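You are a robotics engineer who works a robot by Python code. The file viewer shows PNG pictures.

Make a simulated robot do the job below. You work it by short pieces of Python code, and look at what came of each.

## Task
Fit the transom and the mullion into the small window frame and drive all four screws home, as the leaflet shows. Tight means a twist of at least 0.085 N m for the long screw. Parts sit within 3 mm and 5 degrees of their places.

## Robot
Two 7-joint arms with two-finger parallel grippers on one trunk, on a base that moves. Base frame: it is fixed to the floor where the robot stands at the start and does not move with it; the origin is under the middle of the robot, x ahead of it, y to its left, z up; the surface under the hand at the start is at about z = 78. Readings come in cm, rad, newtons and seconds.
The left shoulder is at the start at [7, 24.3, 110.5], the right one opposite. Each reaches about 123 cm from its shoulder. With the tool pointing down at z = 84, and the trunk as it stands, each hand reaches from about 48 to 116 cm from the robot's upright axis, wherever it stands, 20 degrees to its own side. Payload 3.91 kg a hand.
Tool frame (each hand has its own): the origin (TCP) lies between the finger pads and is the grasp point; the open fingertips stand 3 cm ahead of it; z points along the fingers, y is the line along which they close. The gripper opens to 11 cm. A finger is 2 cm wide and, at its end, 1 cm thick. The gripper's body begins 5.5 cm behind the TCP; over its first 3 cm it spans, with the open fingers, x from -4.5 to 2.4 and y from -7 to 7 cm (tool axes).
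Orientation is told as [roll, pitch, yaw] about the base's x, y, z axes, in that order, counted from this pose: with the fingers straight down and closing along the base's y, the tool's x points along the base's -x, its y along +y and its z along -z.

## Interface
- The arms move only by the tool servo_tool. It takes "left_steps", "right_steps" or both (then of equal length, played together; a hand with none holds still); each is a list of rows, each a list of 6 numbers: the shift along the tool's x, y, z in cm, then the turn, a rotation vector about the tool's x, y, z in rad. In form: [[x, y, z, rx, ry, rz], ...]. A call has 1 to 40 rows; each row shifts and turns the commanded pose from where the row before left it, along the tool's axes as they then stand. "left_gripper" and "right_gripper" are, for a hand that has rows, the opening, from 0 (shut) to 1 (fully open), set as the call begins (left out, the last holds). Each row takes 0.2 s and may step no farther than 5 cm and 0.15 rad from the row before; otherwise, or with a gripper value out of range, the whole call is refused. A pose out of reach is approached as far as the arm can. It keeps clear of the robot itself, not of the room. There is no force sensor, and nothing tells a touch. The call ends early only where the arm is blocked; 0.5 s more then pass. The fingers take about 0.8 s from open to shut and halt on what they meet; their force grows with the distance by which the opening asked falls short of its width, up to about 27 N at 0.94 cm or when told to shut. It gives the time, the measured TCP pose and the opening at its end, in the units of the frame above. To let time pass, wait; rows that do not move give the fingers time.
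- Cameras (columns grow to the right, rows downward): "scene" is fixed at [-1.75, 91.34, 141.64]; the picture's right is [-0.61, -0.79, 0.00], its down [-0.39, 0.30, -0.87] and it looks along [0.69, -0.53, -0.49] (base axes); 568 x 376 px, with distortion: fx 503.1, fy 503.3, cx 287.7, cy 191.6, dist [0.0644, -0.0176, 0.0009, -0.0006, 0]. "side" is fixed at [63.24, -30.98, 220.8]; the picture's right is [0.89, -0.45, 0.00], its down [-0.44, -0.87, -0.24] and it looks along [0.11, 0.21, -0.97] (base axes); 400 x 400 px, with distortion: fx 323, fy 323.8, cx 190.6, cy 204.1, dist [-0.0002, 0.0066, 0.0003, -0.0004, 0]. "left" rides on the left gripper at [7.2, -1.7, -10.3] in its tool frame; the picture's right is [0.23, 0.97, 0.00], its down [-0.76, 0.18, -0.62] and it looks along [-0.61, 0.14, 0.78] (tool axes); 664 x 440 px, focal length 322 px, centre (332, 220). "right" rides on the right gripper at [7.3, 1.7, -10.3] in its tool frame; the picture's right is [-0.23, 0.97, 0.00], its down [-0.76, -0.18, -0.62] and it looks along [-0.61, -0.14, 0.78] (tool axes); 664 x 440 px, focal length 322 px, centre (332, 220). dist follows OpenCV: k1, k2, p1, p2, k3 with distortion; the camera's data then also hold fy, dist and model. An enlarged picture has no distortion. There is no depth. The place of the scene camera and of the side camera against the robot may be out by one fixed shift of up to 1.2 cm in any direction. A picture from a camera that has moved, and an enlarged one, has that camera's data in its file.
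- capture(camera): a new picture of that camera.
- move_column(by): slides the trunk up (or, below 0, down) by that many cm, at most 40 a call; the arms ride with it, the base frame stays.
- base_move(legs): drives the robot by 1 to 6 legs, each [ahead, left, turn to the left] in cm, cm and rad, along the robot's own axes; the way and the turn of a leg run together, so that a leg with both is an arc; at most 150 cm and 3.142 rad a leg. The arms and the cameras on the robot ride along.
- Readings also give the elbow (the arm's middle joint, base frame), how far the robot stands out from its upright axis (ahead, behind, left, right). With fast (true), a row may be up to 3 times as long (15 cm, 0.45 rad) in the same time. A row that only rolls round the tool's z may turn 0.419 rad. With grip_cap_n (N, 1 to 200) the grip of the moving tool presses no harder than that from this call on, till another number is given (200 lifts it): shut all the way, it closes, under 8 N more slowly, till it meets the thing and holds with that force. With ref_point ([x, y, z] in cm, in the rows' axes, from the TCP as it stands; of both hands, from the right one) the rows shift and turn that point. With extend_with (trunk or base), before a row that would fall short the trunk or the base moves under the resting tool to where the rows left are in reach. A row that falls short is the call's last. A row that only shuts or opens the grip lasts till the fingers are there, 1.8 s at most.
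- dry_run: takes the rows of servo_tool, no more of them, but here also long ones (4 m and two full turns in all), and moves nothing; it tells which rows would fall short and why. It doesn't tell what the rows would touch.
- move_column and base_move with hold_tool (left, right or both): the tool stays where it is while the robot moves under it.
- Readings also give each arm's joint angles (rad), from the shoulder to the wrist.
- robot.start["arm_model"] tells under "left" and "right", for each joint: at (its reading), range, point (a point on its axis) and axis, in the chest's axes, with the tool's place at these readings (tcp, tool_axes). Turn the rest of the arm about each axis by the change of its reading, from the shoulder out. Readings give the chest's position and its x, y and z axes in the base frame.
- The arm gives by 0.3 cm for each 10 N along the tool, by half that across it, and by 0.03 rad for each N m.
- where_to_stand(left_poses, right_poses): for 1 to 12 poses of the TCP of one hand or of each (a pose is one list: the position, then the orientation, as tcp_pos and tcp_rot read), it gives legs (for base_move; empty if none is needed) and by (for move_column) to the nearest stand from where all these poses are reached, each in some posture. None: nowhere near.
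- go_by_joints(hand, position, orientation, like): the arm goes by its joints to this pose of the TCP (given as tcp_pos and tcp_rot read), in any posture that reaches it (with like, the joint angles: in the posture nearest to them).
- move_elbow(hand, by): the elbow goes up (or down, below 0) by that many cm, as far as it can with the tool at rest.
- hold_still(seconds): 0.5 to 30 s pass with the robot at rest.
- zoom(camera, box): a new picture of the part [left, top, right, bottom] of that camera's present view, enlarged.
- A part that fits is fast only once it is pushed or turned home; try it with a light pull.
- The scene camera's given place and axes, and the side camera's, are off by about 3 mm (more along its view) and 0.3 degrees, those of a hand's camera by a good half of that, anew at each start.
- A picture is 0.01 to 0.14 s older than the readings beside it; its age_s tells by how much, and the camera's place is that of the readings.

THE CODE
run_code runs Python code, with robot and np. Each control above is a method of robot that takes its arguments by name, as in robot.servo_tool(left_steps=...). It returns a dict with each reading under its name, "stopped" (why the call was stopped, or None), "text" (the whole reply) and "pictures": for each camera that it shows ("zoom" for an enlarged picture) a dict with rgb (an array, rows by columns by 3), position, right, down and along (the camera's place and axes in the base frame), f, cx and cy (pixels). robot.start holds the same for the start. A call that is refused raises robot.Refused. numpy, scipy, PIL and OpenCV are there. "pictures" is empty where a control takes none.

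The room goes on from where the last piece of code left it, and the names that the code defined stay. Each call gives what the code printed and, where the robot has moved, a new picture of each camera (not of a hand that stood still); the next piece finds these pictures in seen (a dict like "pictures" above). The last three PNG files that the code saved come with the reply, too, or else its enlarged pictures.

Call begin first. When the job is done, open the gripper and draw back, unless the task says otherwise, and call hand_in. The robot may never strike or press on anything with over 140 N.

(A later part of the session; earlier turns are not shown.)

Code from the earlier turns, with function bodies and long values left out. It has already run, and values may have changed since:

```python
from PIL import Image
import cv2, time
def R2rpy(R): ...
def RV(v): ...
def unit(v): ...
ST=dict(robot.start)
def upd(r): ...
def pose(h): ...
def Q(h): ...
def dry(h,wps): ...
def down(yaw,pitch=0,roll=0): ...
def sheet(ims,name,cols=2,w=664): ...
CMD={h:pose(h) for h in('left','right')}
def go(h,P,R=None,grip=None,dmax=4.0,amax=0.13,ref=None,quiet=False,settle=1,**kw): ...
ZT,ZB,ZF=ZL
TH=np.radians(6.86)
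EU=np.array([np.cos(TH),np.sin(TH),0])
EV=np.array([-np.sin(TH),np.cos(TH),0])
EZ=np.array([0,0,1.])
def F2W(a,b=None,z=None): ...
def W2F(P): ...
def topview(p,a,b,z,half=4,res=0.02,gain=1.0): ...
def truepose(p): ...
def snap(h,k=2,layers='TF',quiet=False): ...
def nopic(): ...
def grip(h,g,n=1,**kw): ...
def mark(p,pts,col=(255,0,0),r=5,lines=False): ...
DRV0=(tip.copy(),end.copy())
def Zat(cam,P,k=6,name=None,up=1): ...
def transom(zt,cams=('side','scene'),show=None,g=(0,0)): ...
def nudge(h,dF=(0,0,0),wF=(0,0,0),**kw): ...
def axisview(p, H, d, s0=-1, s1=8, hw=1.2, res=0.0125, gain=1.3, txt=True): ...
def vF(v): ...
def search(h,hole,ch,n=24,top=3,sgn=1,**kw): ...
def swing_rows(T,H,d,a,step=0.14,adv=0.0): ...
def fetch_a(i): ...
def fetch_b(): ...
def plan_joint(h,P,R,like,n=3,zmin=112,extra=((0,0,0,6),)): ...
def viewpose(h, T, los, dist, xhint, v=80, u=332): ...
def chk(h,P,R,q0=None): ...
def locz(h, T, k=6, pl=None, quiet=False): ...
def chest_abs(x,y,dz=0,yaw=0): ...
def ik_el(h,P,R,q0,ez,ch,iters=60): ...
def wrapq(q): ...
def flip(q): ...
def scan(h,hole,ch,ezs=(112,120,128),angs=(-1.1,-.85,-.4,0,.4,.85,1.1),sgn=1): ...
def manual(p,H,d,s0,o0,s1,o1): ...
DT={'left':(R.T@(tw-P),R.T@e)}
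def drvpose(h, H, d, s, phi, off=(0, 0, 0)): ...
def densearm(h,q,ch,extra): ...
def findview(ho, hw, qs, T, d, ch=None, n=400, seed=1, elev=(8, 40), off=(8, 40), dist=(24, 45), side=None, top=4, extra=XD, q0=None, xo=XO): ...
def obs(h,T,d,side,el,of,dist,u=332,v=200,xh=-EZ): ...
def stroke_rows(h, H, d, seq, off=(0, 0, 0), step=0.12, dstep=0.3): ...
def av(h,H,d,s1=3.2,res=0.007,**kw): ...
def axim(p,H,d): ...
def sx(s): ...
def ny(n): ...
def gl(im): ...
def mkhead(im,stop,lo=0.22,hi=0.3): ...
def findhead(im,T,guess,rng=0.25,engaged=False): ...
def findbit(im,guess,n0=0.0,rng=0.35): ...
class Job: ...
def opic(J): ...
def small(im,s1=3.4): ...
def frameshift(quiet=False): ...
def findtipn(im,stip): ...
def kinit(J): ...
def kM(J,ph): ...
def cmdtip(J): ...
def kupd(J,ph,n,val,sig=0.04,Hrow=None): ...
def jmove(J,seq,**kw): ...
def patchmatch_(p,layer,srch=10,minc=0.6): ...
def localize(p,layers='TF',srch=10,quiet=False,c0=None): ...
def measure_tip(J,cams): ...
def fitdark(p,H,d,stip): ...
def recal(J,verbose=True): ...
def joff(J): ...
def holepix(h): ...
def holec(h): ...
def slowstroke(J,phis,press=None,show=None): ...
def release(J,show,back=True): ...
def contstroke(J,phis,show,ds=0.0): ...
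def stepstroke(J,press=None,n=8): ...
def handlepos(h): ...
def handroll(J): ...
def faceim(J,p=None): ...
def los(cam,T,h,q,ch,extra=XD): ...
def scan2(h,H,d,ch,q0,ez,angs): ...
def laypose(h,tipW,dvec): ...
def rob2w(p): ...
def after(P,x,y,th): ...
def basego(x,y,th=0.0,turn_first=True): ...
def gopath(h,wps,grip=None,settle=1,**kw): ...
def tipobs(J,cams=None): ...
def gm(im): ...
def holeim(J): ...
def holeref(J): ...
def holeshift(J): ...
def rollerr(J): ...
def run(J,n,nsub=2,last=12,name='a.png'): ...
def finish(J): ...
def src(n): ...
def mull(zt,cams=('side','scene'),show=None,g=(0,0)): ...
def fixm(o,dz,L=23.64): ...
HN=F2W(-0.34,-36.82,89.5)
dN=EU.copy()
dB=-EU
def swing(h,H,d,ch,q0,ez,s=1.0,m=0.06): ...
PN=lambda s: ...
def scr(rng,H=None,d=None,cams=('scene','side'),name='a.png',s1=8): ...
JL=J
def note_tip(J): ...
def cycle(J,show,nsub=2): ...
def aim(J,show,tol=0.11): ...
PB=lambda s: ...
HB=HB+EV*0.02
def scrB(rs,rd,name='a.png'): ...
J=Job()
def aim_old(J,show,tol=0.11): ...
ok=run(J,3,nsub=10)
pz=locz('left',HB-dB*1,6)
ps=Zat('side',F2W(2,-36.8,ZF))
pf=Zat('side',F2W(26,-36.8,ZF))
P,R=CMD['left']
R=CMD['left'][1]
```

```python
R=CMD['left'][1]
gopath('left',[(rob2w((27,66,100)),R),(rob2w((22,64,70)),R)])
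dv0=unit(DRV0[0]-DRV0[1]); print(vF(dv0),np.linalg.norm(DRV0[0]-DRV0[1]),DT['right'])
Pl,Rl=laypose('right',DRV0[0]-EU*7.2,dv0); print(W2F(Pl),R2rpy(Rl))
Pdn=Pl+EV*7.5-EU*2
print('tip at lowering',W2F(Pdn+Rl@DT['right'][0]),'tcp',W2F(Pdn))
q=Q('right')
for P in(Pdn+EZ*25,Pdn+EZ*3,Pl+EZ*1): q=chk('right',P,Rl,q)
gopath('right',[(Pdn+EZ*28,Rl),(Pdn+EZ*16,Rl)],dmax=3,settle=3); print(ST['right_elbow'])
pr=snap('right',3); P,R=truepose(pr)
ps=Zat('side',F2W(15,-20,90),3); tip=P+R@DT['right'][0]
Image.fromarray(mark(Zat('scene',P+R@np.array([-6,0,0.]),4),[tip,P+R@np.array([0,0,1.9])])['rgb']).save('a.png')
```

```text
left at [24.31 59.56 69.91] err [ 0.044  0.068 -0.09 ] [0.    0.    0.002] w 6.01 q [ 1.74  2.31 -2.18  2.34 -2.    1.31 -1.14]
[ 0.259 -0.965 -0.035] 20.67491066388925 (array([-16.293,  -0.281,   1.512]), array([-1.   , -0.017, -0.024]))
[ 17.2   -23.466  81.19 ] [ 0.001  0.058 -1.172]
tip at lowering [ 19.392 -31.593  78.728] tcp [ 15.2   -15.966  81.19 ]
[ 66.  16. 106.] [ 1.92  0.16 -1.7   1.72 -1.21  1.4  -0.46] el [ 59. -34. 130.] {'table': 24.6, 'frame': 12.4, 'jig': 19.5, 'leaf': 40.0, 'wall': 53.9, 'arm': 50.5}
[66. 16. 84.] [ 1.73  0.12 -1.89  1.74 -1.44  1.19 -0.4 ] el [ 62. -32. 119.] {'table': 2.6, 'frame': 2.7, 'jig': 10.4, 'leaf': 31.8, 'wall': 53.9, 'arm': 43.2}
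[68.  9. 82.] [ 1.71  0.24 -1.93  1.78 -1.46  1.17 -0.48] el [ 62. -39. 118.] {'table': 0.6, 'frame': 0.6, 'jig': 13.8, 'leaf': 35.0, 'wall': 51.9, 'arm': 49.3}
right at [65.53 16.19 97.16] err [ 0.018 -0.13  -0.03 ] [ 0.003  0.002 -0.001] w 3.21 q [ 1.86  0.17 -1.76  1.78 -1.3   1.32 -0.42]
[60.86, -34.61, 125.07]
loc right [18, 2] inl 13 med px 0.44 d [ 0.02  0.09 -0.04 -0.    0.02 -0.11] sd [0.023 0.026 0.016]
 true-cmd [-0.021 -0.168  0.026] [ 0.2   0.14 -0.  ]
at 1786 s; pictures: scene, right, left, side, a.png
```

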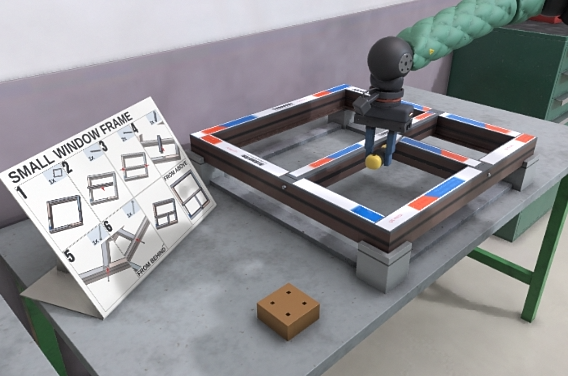

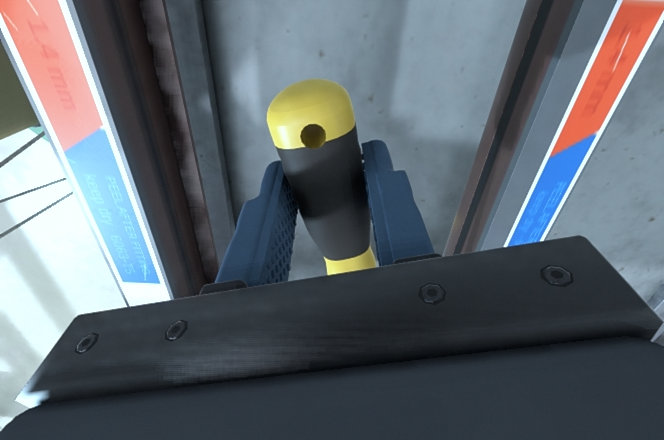

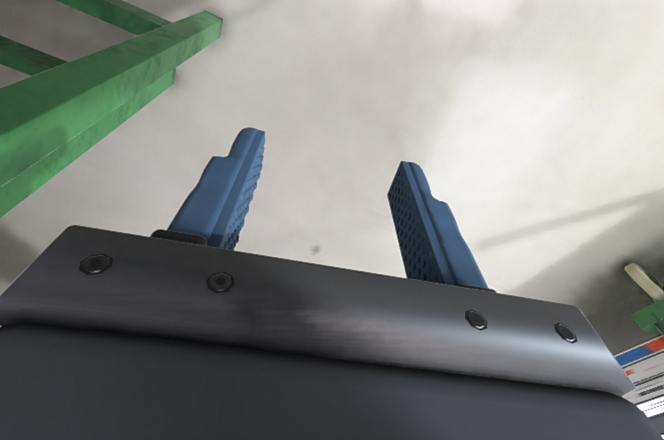

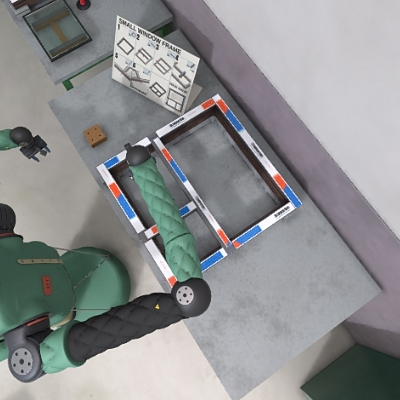

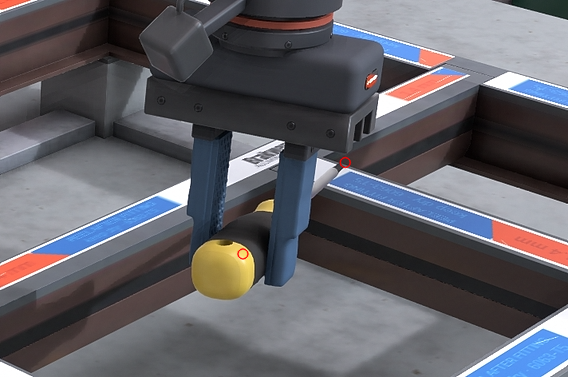

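```python
gopath('right',[(Pdn+EZ*8,Rl),(Pdn+EZ*1.6,Rl)],dmax=1.5,settle=1)
gopath('right',[(Pl-EU*0.8+EZ*1.6,Rl)],dmax=1.5,settle=3); print(ST['right_elbow'])
pr=snap('right',3); P,R=truepose(pr); print(W2F(P))
C=[P+R@np.array(v,float) for v in[(2.4,7,-5.5),(-4.5,7,-5.5),(2.4,-7,-5.5),(-4.5,-7,-5.5)]]; print(W2F(np.array(C)))
Image.fromarray(Zat('scene',P+EZ*6,4)['rgb']).save('a.png'); Image.fromarray(Zat('side',P+EZ*6,4)['rgb']).save('b.png')
```

```text
right at [65.52 16.24 82.74] err [ 0.008 -0.08  -0.05 ] [ 0.003  0.001 -0.001] w 3.21 q [ 1.73  0.14 -1.89  1.77 -1.45  1.18 -0.39]
right at [67.54  9.   82.9 ] err [-0.059 -0.017  0.11 ] [ 0.003  0.002 -0.001] w 3.21 q [ 1.74  0.26 -1.92  1.83 -1.46  1.18 -0.45]
[61.52, -39.5, 118.01]
localize: too few 0
 true-cmd [-0.044 -0.125  0.116] [ 0.18  0.13 -0.04]
[ 16.342 -23.585  82.906]
[[ 22.5   -19.676  88.545]
 [ 24.397 -26.297  88.127]
 [  9.041 -23.53   88.537]
 [ 10.938 -30.151  88.119]]
at 1791 s; pictures: scene, right, side, a.png, b.png
```

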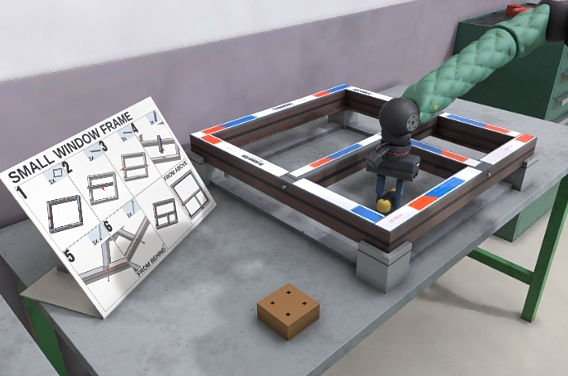

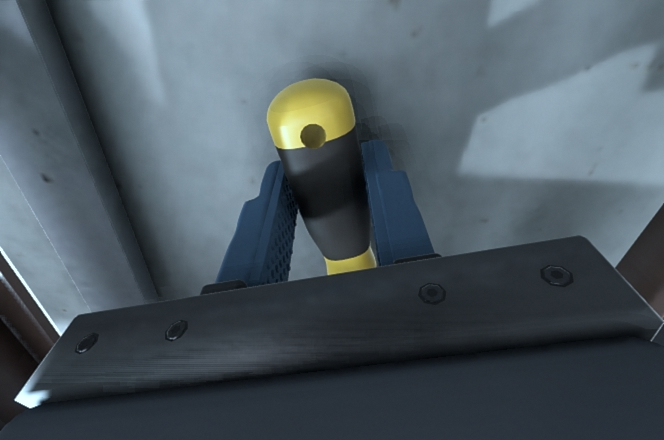

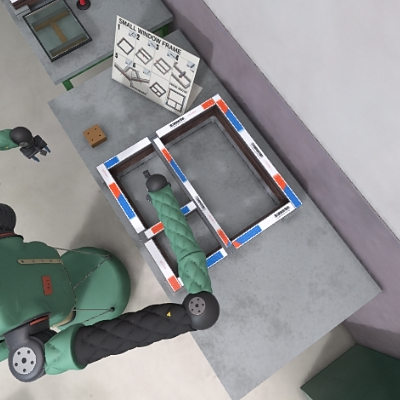

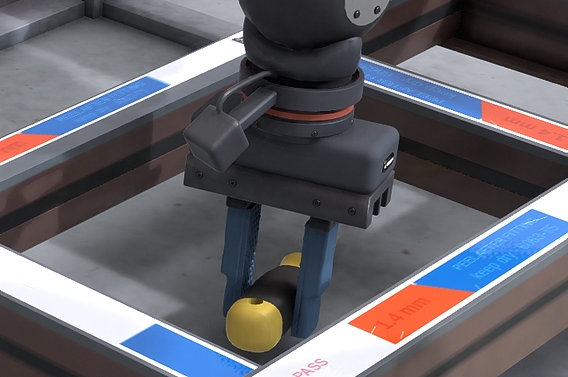

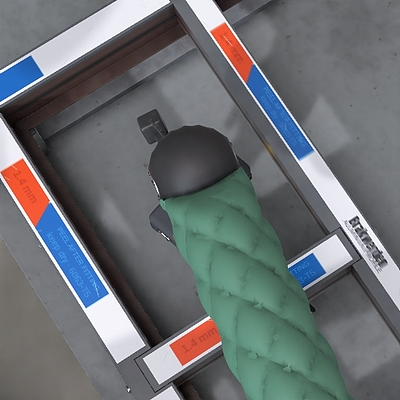

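```python
nudge('right',(1.3,0.1,-0.9),dmax=0.6,settle=2)
ims=[]
for i in range(4):
    ims.append(Zat('scene',pose('right')[0]-EZ*1.5,6)['rgb'])
    nudge('right',(0,0,-0.15),dmax=0.15,settle=3)
    if pose('right')[0][2]-CMD['right'][0][2]>0.25: break
ims.append(Zat('scene',pose('right')[0]-EZ*1.5,6)['rgb'])
print(CMD['right'][0])
sheet([ims[0],ims[-1]],'a.png',cols=2,w=568)
```

```text
right at [68.85  9.24 81.95] err [-0.028 -0.032  0.06 ] [ 0.003  0.001 -0.001] w 3.21 q [ 1.73  0.26 -1.92  1.8  -1.46  1.18 -0.48]
right at [68.96  9.14 81.74] err [ 0.082 -0.132 -0.   ] [ 0.003  0.002 -0.001] w 3.21 q [ 1.73  0.26 -1.92  1.8  -1.46  1.18 -0.48]
right at [68.91  9.28 81.66] err [0.032 0.008 0.07 ] [ 0.003  0.002 -0.001] w 3.21 q [ 1.73  0.25 -1.92  1.8  -1.46  1.18 -0.48]
right at [68.89  9.18 81.57] err [ 0.012 -0.092  0.13 ] [ 0.003  0.002 -0.001] w 3.21 q [ 1.73  0.26 -1.92  1.8  -1.47  1.18 -0.48]
right at [68.91  9.33 81.44] err [0.032 0.058 0.15 ] [ 0.003  0.002 -0.001] w 3.21 q [ 1.72  0.25 -1.92  1.8  -1.47  1.17 -0.48]
[68.878  9.272 81.29 ]
at 1796 s; pictures: scene, right, side, a.png
```

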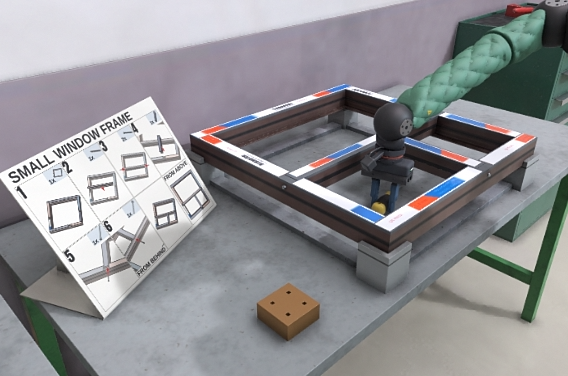

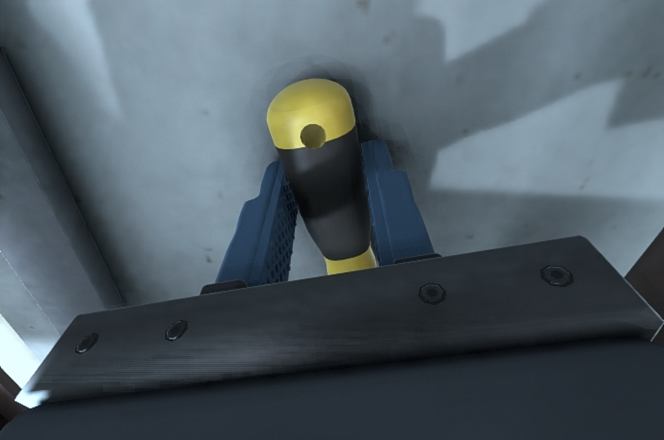

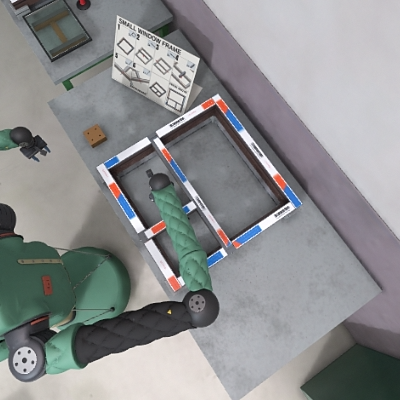

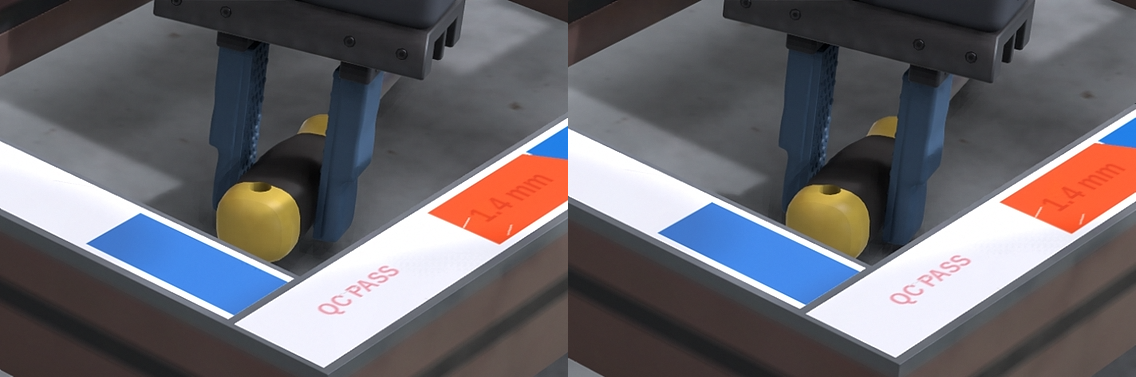

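```python
nudge('right',(0,0,0.1),settle=1)
grip('right',0.33); grip('right',0.45)
nudge('right',(0,0,4),dmax=0.7); nudge('right',(-2,0,16),dmax=2.5)
Rp=down(-1.19+np.pi/2)
gopath('right',[(np.array([62,-25,108.]),down(-0.4))],dmax=3,settle=2)
def drvshow(name='a.png'):
    ps=Zat('side',F2W(22,-28,79.5),4); pc=Zat('scene',F2W(22,-26,79.5),4)
    sheet([topview(ps,22,-28,79.5,half=14,res=0.05,gain=1.3),mark(pc,[DRV0[0],DRV0[1]],lines=True)['rgb']],name,cols=2,w=600); return ps,pc
ps,pc=drvshow()
```

```text
right at [68.96  9.33 81.47] err [0.082 0.058 0.08 ] [ 0.003  0.002 -0.001] w 3.21 q [ 1.72  0.25 -1.92  1.8  -1.47  1.17 -0.48]
right grip 3.61
right grip 4.92
right at [68.98  9.27 85.55] err [ 0.102 -0.002  0.16 ] [ 0.002  0.004 -0.001] w 4.92 q [ 1.76  0.26 -1.89  1.81 -1.42  1.22 -0.48]
right at [ 66.86   9.07 101.68] err [-0.032  0.037  0.29 ] [ 0.002  0.004 -0.001] w 4.92 q [ 1.92  0.3  -1.76  1.84 -1.24  1.36 -0.49]
right at [ 61.99 -24.84 108.14] err [-0.01  0.16  0.14] [-0.003  0.007 -0.006] w 4.92 q [ 1.98  0.94 -1.69  2.17 -1.25  1.61 -1.52]
at 1805 s; pictures: scene, right, side, a.png
```

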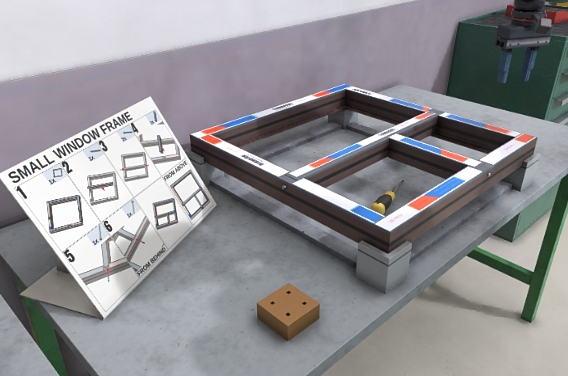

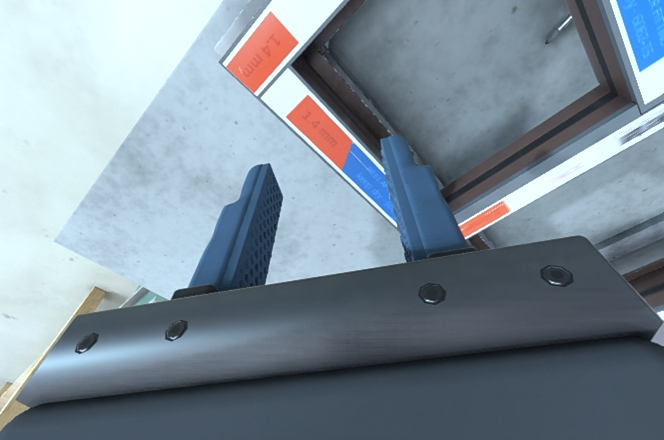

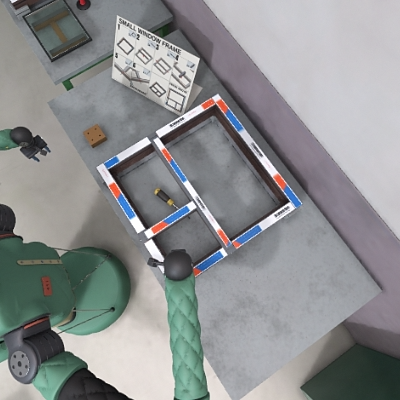

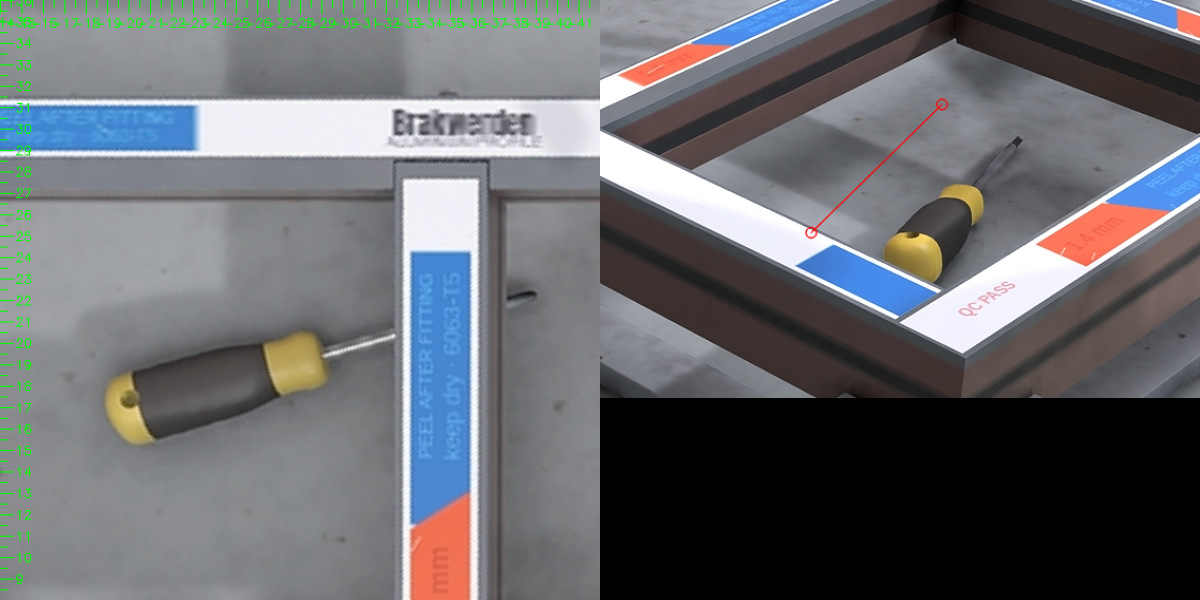

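```python
yawp=TH+np.radians(18.3); nP=np.array([np.cos(yawp),np.sin(yawp),0]); ax=np.cross(nP,EZ)
def pushpose(a,th,z=80.05):
    R=RV(ax*th)@down(yawp); return F2W(a,-25.45,z)-R[:,2]*1.7,R
P0,R0p=pushpose(14.9,0); P1,R1p=pushpose(20.6,np.radians(14)); print(R1p[:,2]@nP,W2F(P0),W2F(P1))
q=Q('right')
for P,R in((P0+EZ*20,R0p),(P0,R0p),(P1,R1p)): q=chk('right',P,R,q)
gopath('right',[(P0+EZ*22,R0p),(P0+EZ*12,R0p)],dmax=3,settle=2)
pr=snap('right',3); P,R=truepose(pr); cor=CMD['right'][0]-P; print(vF(cor))
gopath('right',[(P0+cor+EZ*4,R0p),(P0+cor,R0p)],dmax=1.2,settle=3); print(ST['right_elbow'])
Image.fromarray(Zat('scene',P0+EZ*4,4)['rgb']).save('a.png'); Image.fromarray(Zat('side',P0+EZ*6,4)['rgb']).save('b.png')
```

```text
0.24192189559966767 [ 14.9  -25.45  81.75] [ 20.21  -25.579  81.7  ]
[ 66.   7. 102.] [ 1.82  0.33 -1.66  1.85 -1.34  1.5  -2.08] el [ 59. -43. 123.] {'table': 20.1, 'frame': 10.9, 'jig': 18.5, 'leaf': 46.4, 'wall': 55.9, 'arm': 52.7}
[66.  7. 82.] [ 1.63  0.3  -1.83  1.85 -1.58  1.32 -2.04] el [ 61. -41. 113.] {'table': 0.1, 'frame': 1.0, 'jig': 13.9, 'leaf': 39.7, 'wall': 55.9, 'arm': 49.8}
[72.  7. 82.] [ 1.64  0.32 -1.85  1.84 -1.8   1.2  -1.99] el [ 61. -42. 113.] {'table': 0.2, 'frame': 0.9, 'jig': 15.0, 'leaf': 36.6, 'wall': 52.2, 'arm': 52.9}
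right at [66.37  6.72 93.81] err [ 0.023 -0.148  0.06 ] [0.001 0.003 0.004] w 4.92 q [ 1.76  0.33 -1.72  1.9  -1.43  1.43 -2.04]
loc right [30, 0] inl 21 med px 0.77 d [ 0.04  0.03  0.03 -0.12  0.07 -0.11] sd [0.035 0.034 0.018]
 true-cmd [-0.008 -0.108  0.154] [0.13 0.34 0.23]
[ 0.02   0.106 -0.154]
right at [66.47  6.96 81.59] err [ 0.116 -0.016 -0.006] [0.001 0.003 0.004] w 4.92 q [ 1.64  0.31 -1.82  1.87 -1.58  1.32 -2.02]
[61.62, -41.73, 113.0]
at 1812 s; pictures: scene, right, side, a.png, b.png
```

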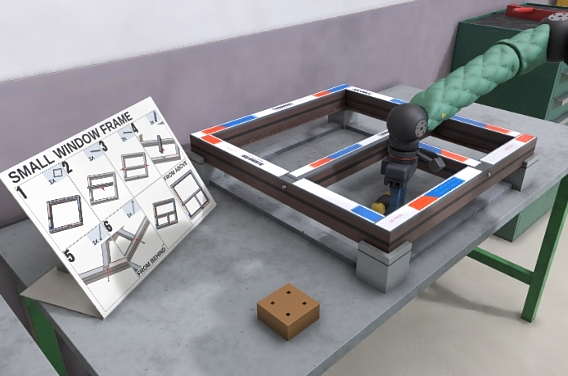

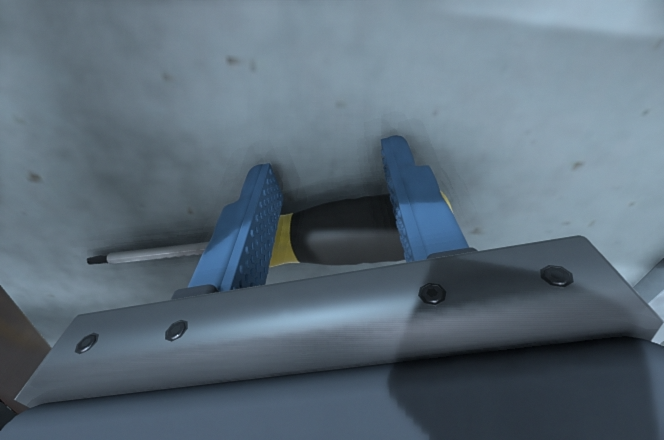

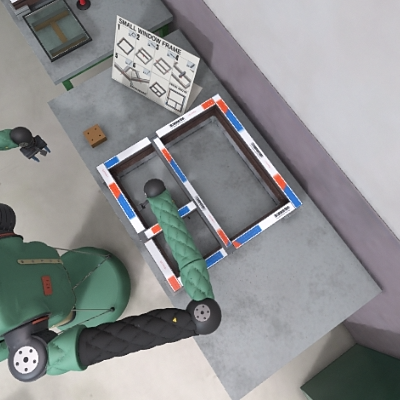

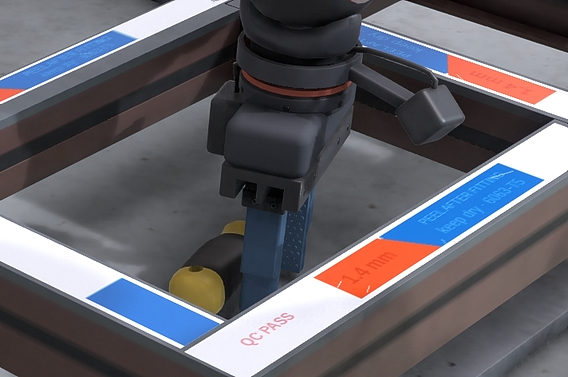

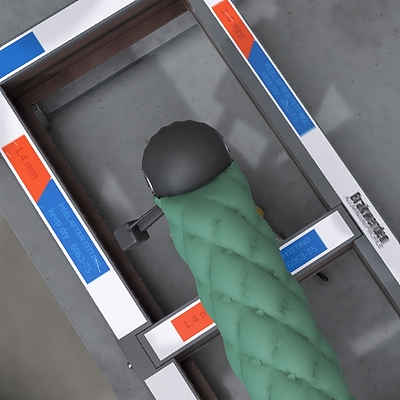

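```python
def pushto(a):
    P,R=pushpose(a,np.radians(14)*(a-14.9)/5.7); go('right',P+cor,R,dmax=0.25,amax=0.02,settle=2,ref=np.array([0,0,1.7]))
pushto(18.0)
Image.fromarray(mark(Zat('scene',P0+EZ*2+EU*3,4),[DRV0[0],DRV0[1]],lines=True)['rgb']).save('a.png')
```

```text
right at [69.26  7.26 81.65] err [0.032 0.009 0.069] [-0.002 -0.001 -0.001] w 4.92 q [ 1.64  0.32 -1.83  1.87 -1.71  1.26 -2.  ]
at 1815 s; pictures: scene, right, side, a.png
```

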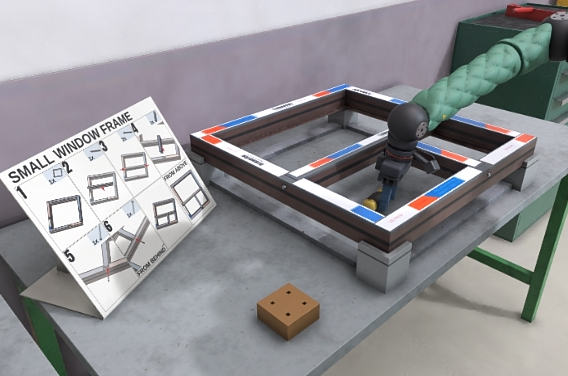

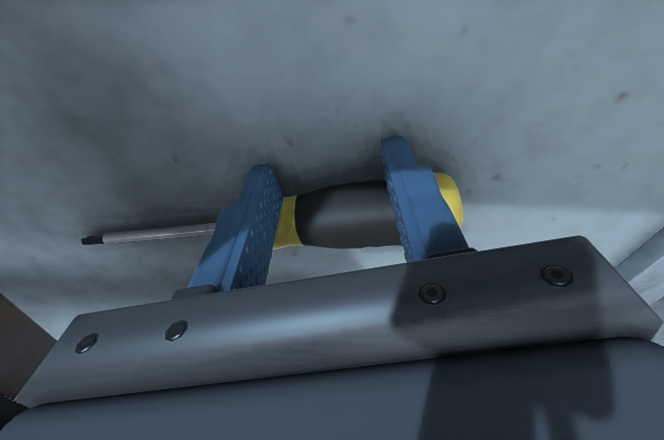

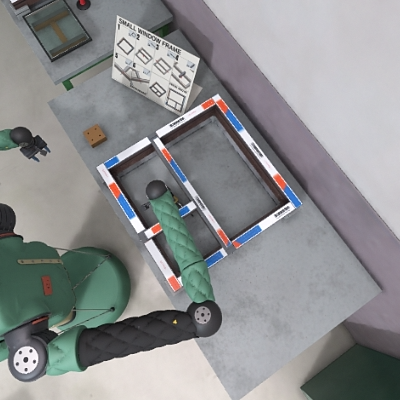

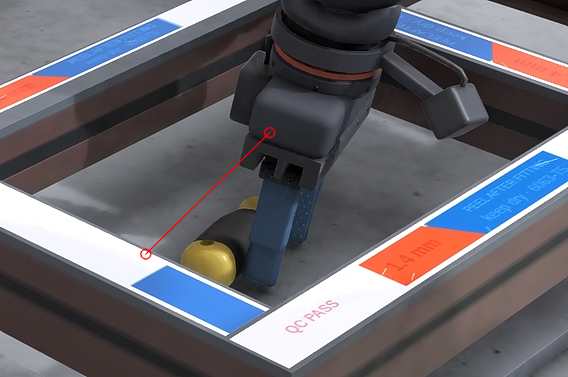

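```python
pushto(20.9)
Image.fromarray(Zat('scene',P0+EZ*4+EU*4,4)['rgb']).save('b.png')
P,R=CMD['right']; go('right',P-EU*1.5,dmax=0.5)
P,R=pushpose(16.5,np.radians(4),z=83); gopath('right',[(P+cor,R),(P+cor+EZ*21,R)],dmax=1.5)
gopath('right',[(np.array([58,-35,112.]),down(-0.4))],dmax=3,settle=2,grip=1.0)
ps,pc=drvshow()
```

```text
right at [71.84  7.44 81.8 ] err [-0.08  -0.069  0.26 ] [ 0.001  0.001 -0.005] w 4.92 q [ 1.65  0.33 -1.85  1.87 -1.82  1.19 -1.97]
right at [70.39  7.32 81.66] err [-0.04 -0.01  0.12] [ 0.001  0.001 -0.005] w 4.92 q [ 1.66  0.34 -1.85  1.9  -1.83  1.2  -1.94]
right at [ 67.79   7.09 105.75] err [-0.045 -0.027  0.208] [-0.003 -0.001 -0.004] w 4.92 q [ 1.88  0.34 -1.63  1.86 -1.35  1.5  -2.07]
right at [ 58.03 -35.05 112.1 ] err [ 0.03 -0.05  0.1 ] [ 0.002  0.001 -0.004] w 10.96 q [ 2.05  1.16 -1.65  2.22 -1.2   1.73 -1.66]
at 1828 s; pictures: scene, right, side, b.png, a.png
```

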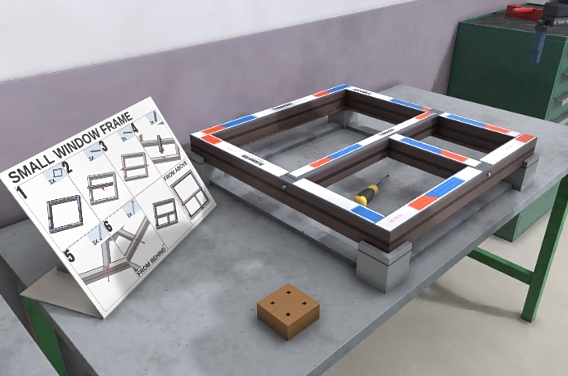

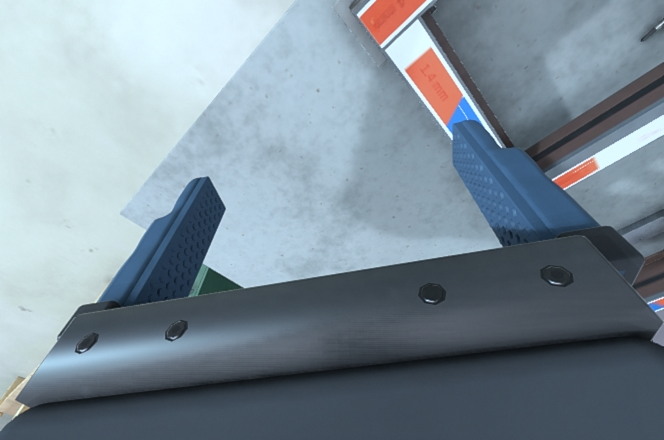

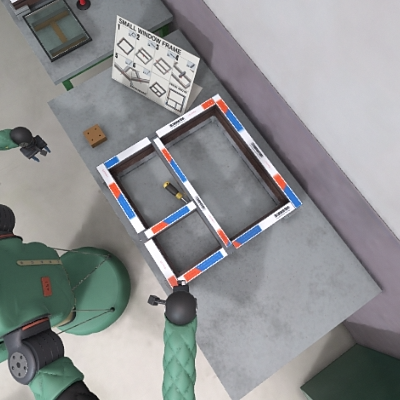

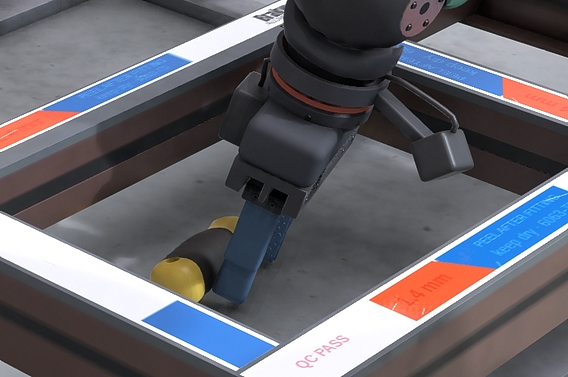

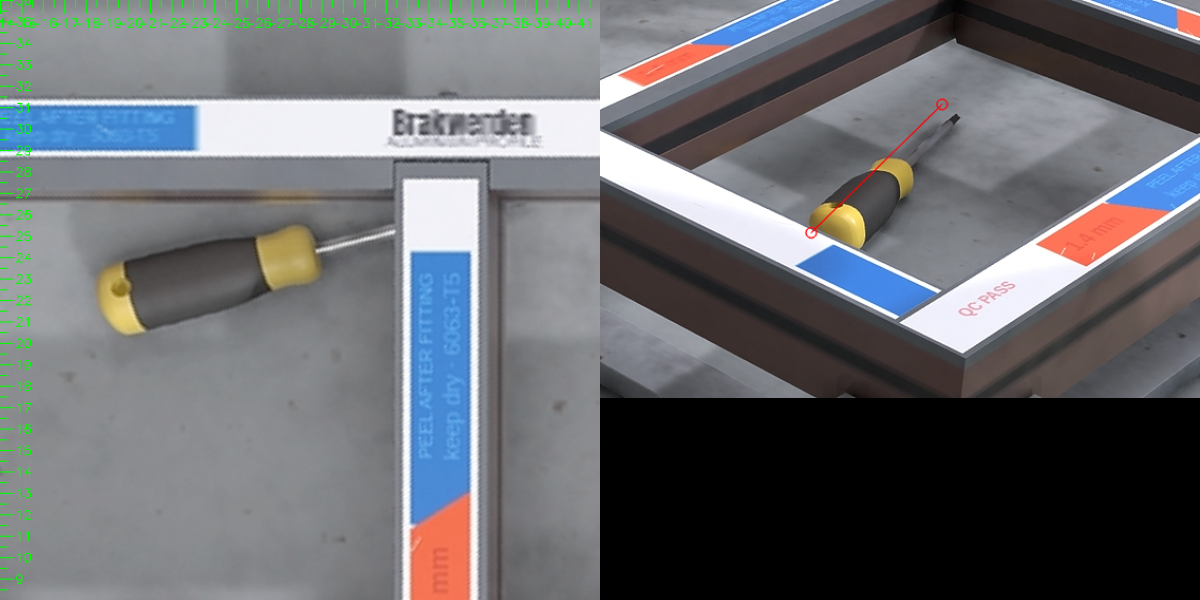

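```python
grip('left',1.0)
FS=frameshift(); o=mull(ZF); ot=transom(ZF)
HL=JL.H; HR=F2W(27.7,-61.8,89.5)
ims=[Zat('scene',HL,6)['rgb'],Zat('scene',HN,6)['rgb'],Zat('side',HR,6)['rgb'],Zat('side',HB,6)['rgb']]
ims=[cv2.resize(i[i.shape[0]//2-90:i.shape[0]//2+90,i.shape[1]//2-135:i.shape[1]//2+135],None,fx=2,fy=2,interpolation=cv2.INTER_CUBIC) for i in ims]
sheet(ims,'a.png',cols=2,w=540)
now={c:robot.capture(camera=c)['pictures'][c]['rgb'] for c in('scene','side')}
sheet([robot.start['pictures']['scene']['rgb'],now['scene'],robot.start['pictures']['side']['rgb'],now['side']],'b.png',cols=2,w=568)
```

```text
left grip 10.95
frame shift a,b,turn [-0.048 -0.103 -0.   ] 68
near end [0.008 0.008 0.009] far end [-0.036  0.058  0.053]
left end [-0.093 -0.171  0.009] right end [-0.113 -0.142  0.016]
at 1828 s; pictures: scene, left, side, a.png, b.png
```

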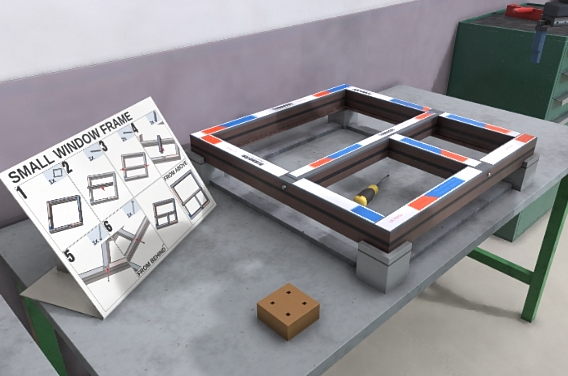

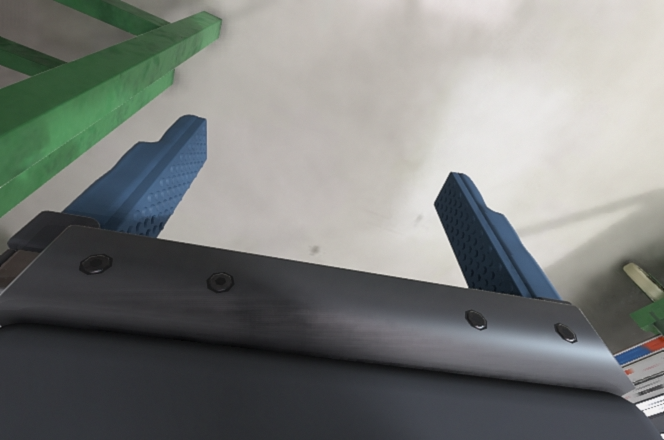

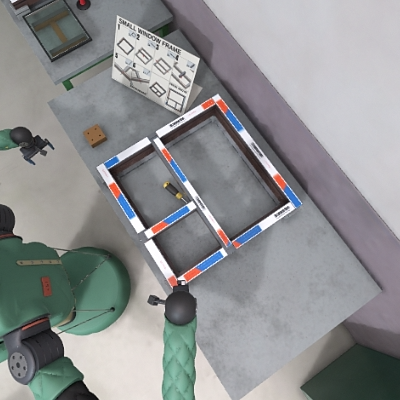

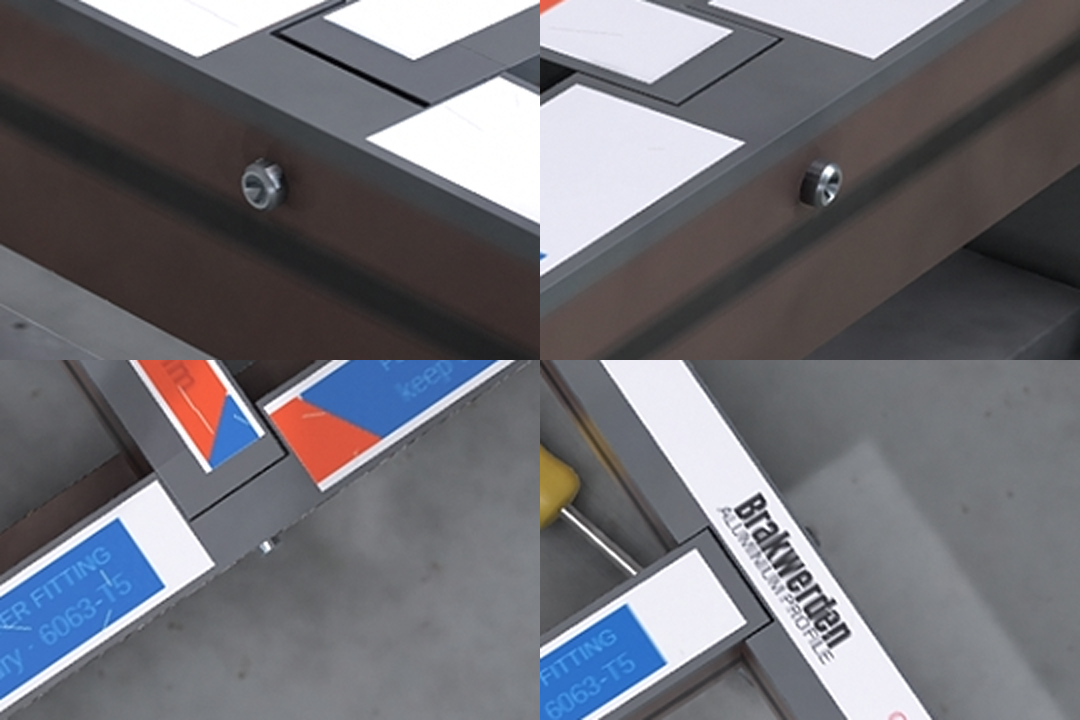

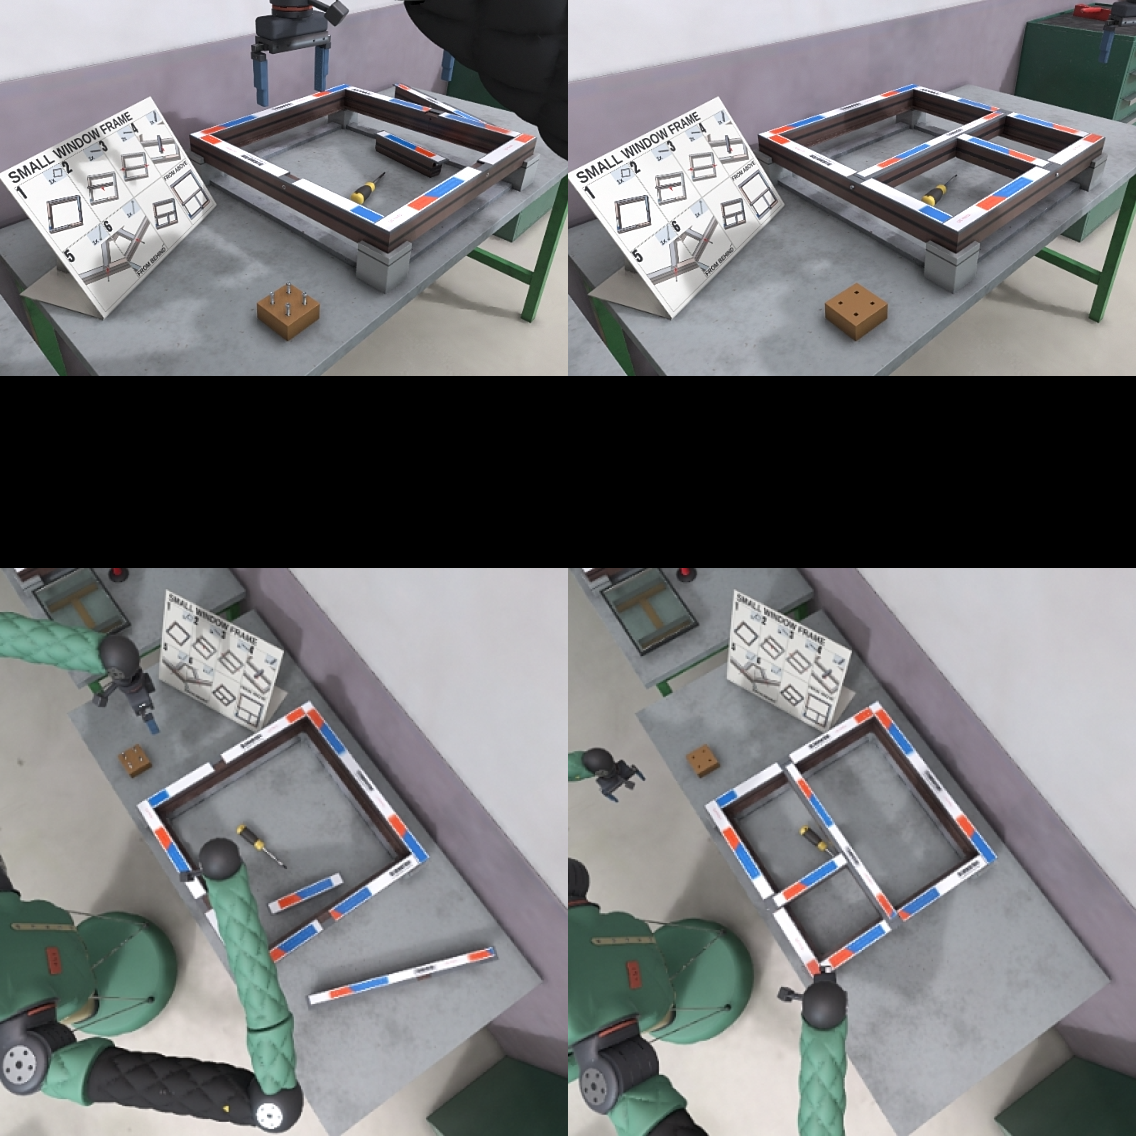

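```python
gopath('right',[(np.array([50,-55,116.]),down(-0.6))],dmax=3)
r=upd(robot.hold_still(seconds=3))
HR=F2W(27.61,-61.81,89.5)
pr_=Zat('side',HR,6); pl_=Zat('scene',JL.H,6); pn_=Zat('scene',HN,6)
sheet([axisview(pr_,HR,EV,s0=-1,s1=2.5),axisview(pl_,F2W(27.61,0.18,89.5),-EV,s0=-1,s1=2.5),axisview(pn_,HN,dN,s0=-1,s1=2.5)],'a.png',cols=3,w=380)
o=mull(ZF); ot=transom(ZF); print(ST['left_grip_width'],ST['right_grip_width'],pose('left')[0],pose('right')[0])
```

```text
right at [ 49.86 -55.02 116.1 ] err [-0.14 -0.02  0.1 ] [-0.     0.001 -0.001] w 10.96 q [ 2.08  1.53 -1.53  2.2  -1.22  1.99 -1.8 ]
near end [0.009 0.008 0.008] far end [-0.036  0.058  0.053]
left end [-0.093 -0.172  0.008] right end [-0.113 -0.142  0.016]
10.95 10.96 [24.15 59.41 70.09] [ 49.86 -55.01 116.11]
at 1834 s; pictures: scene, right, side, a.png
```

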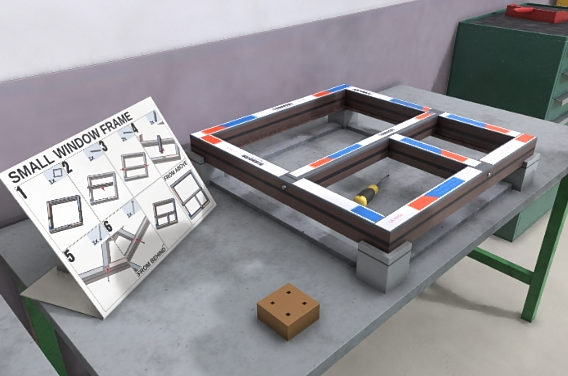

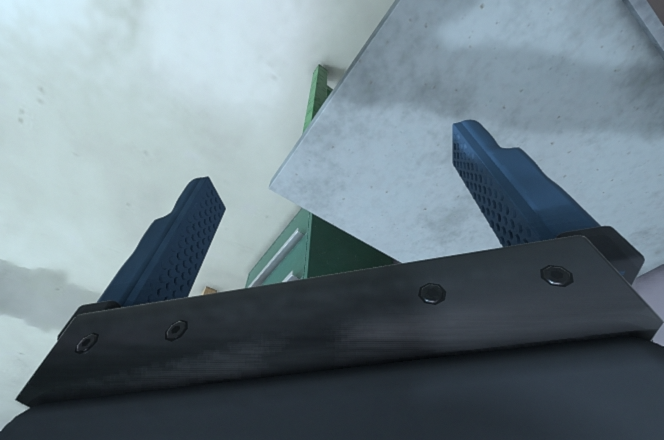

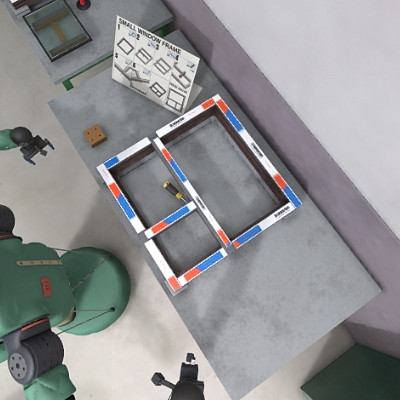

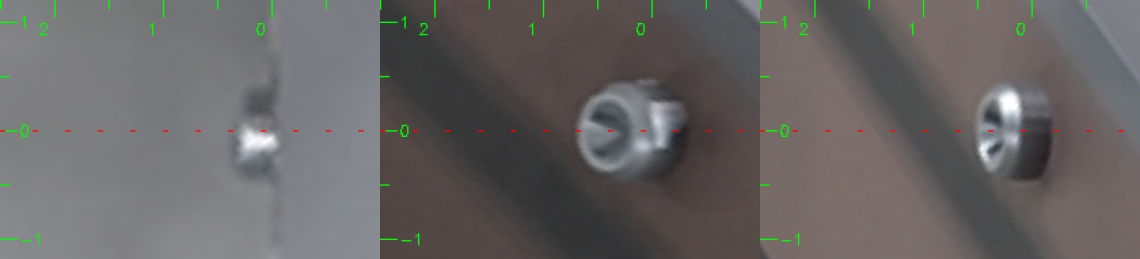

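Request:
hand_in()

```text
Handed in.
```

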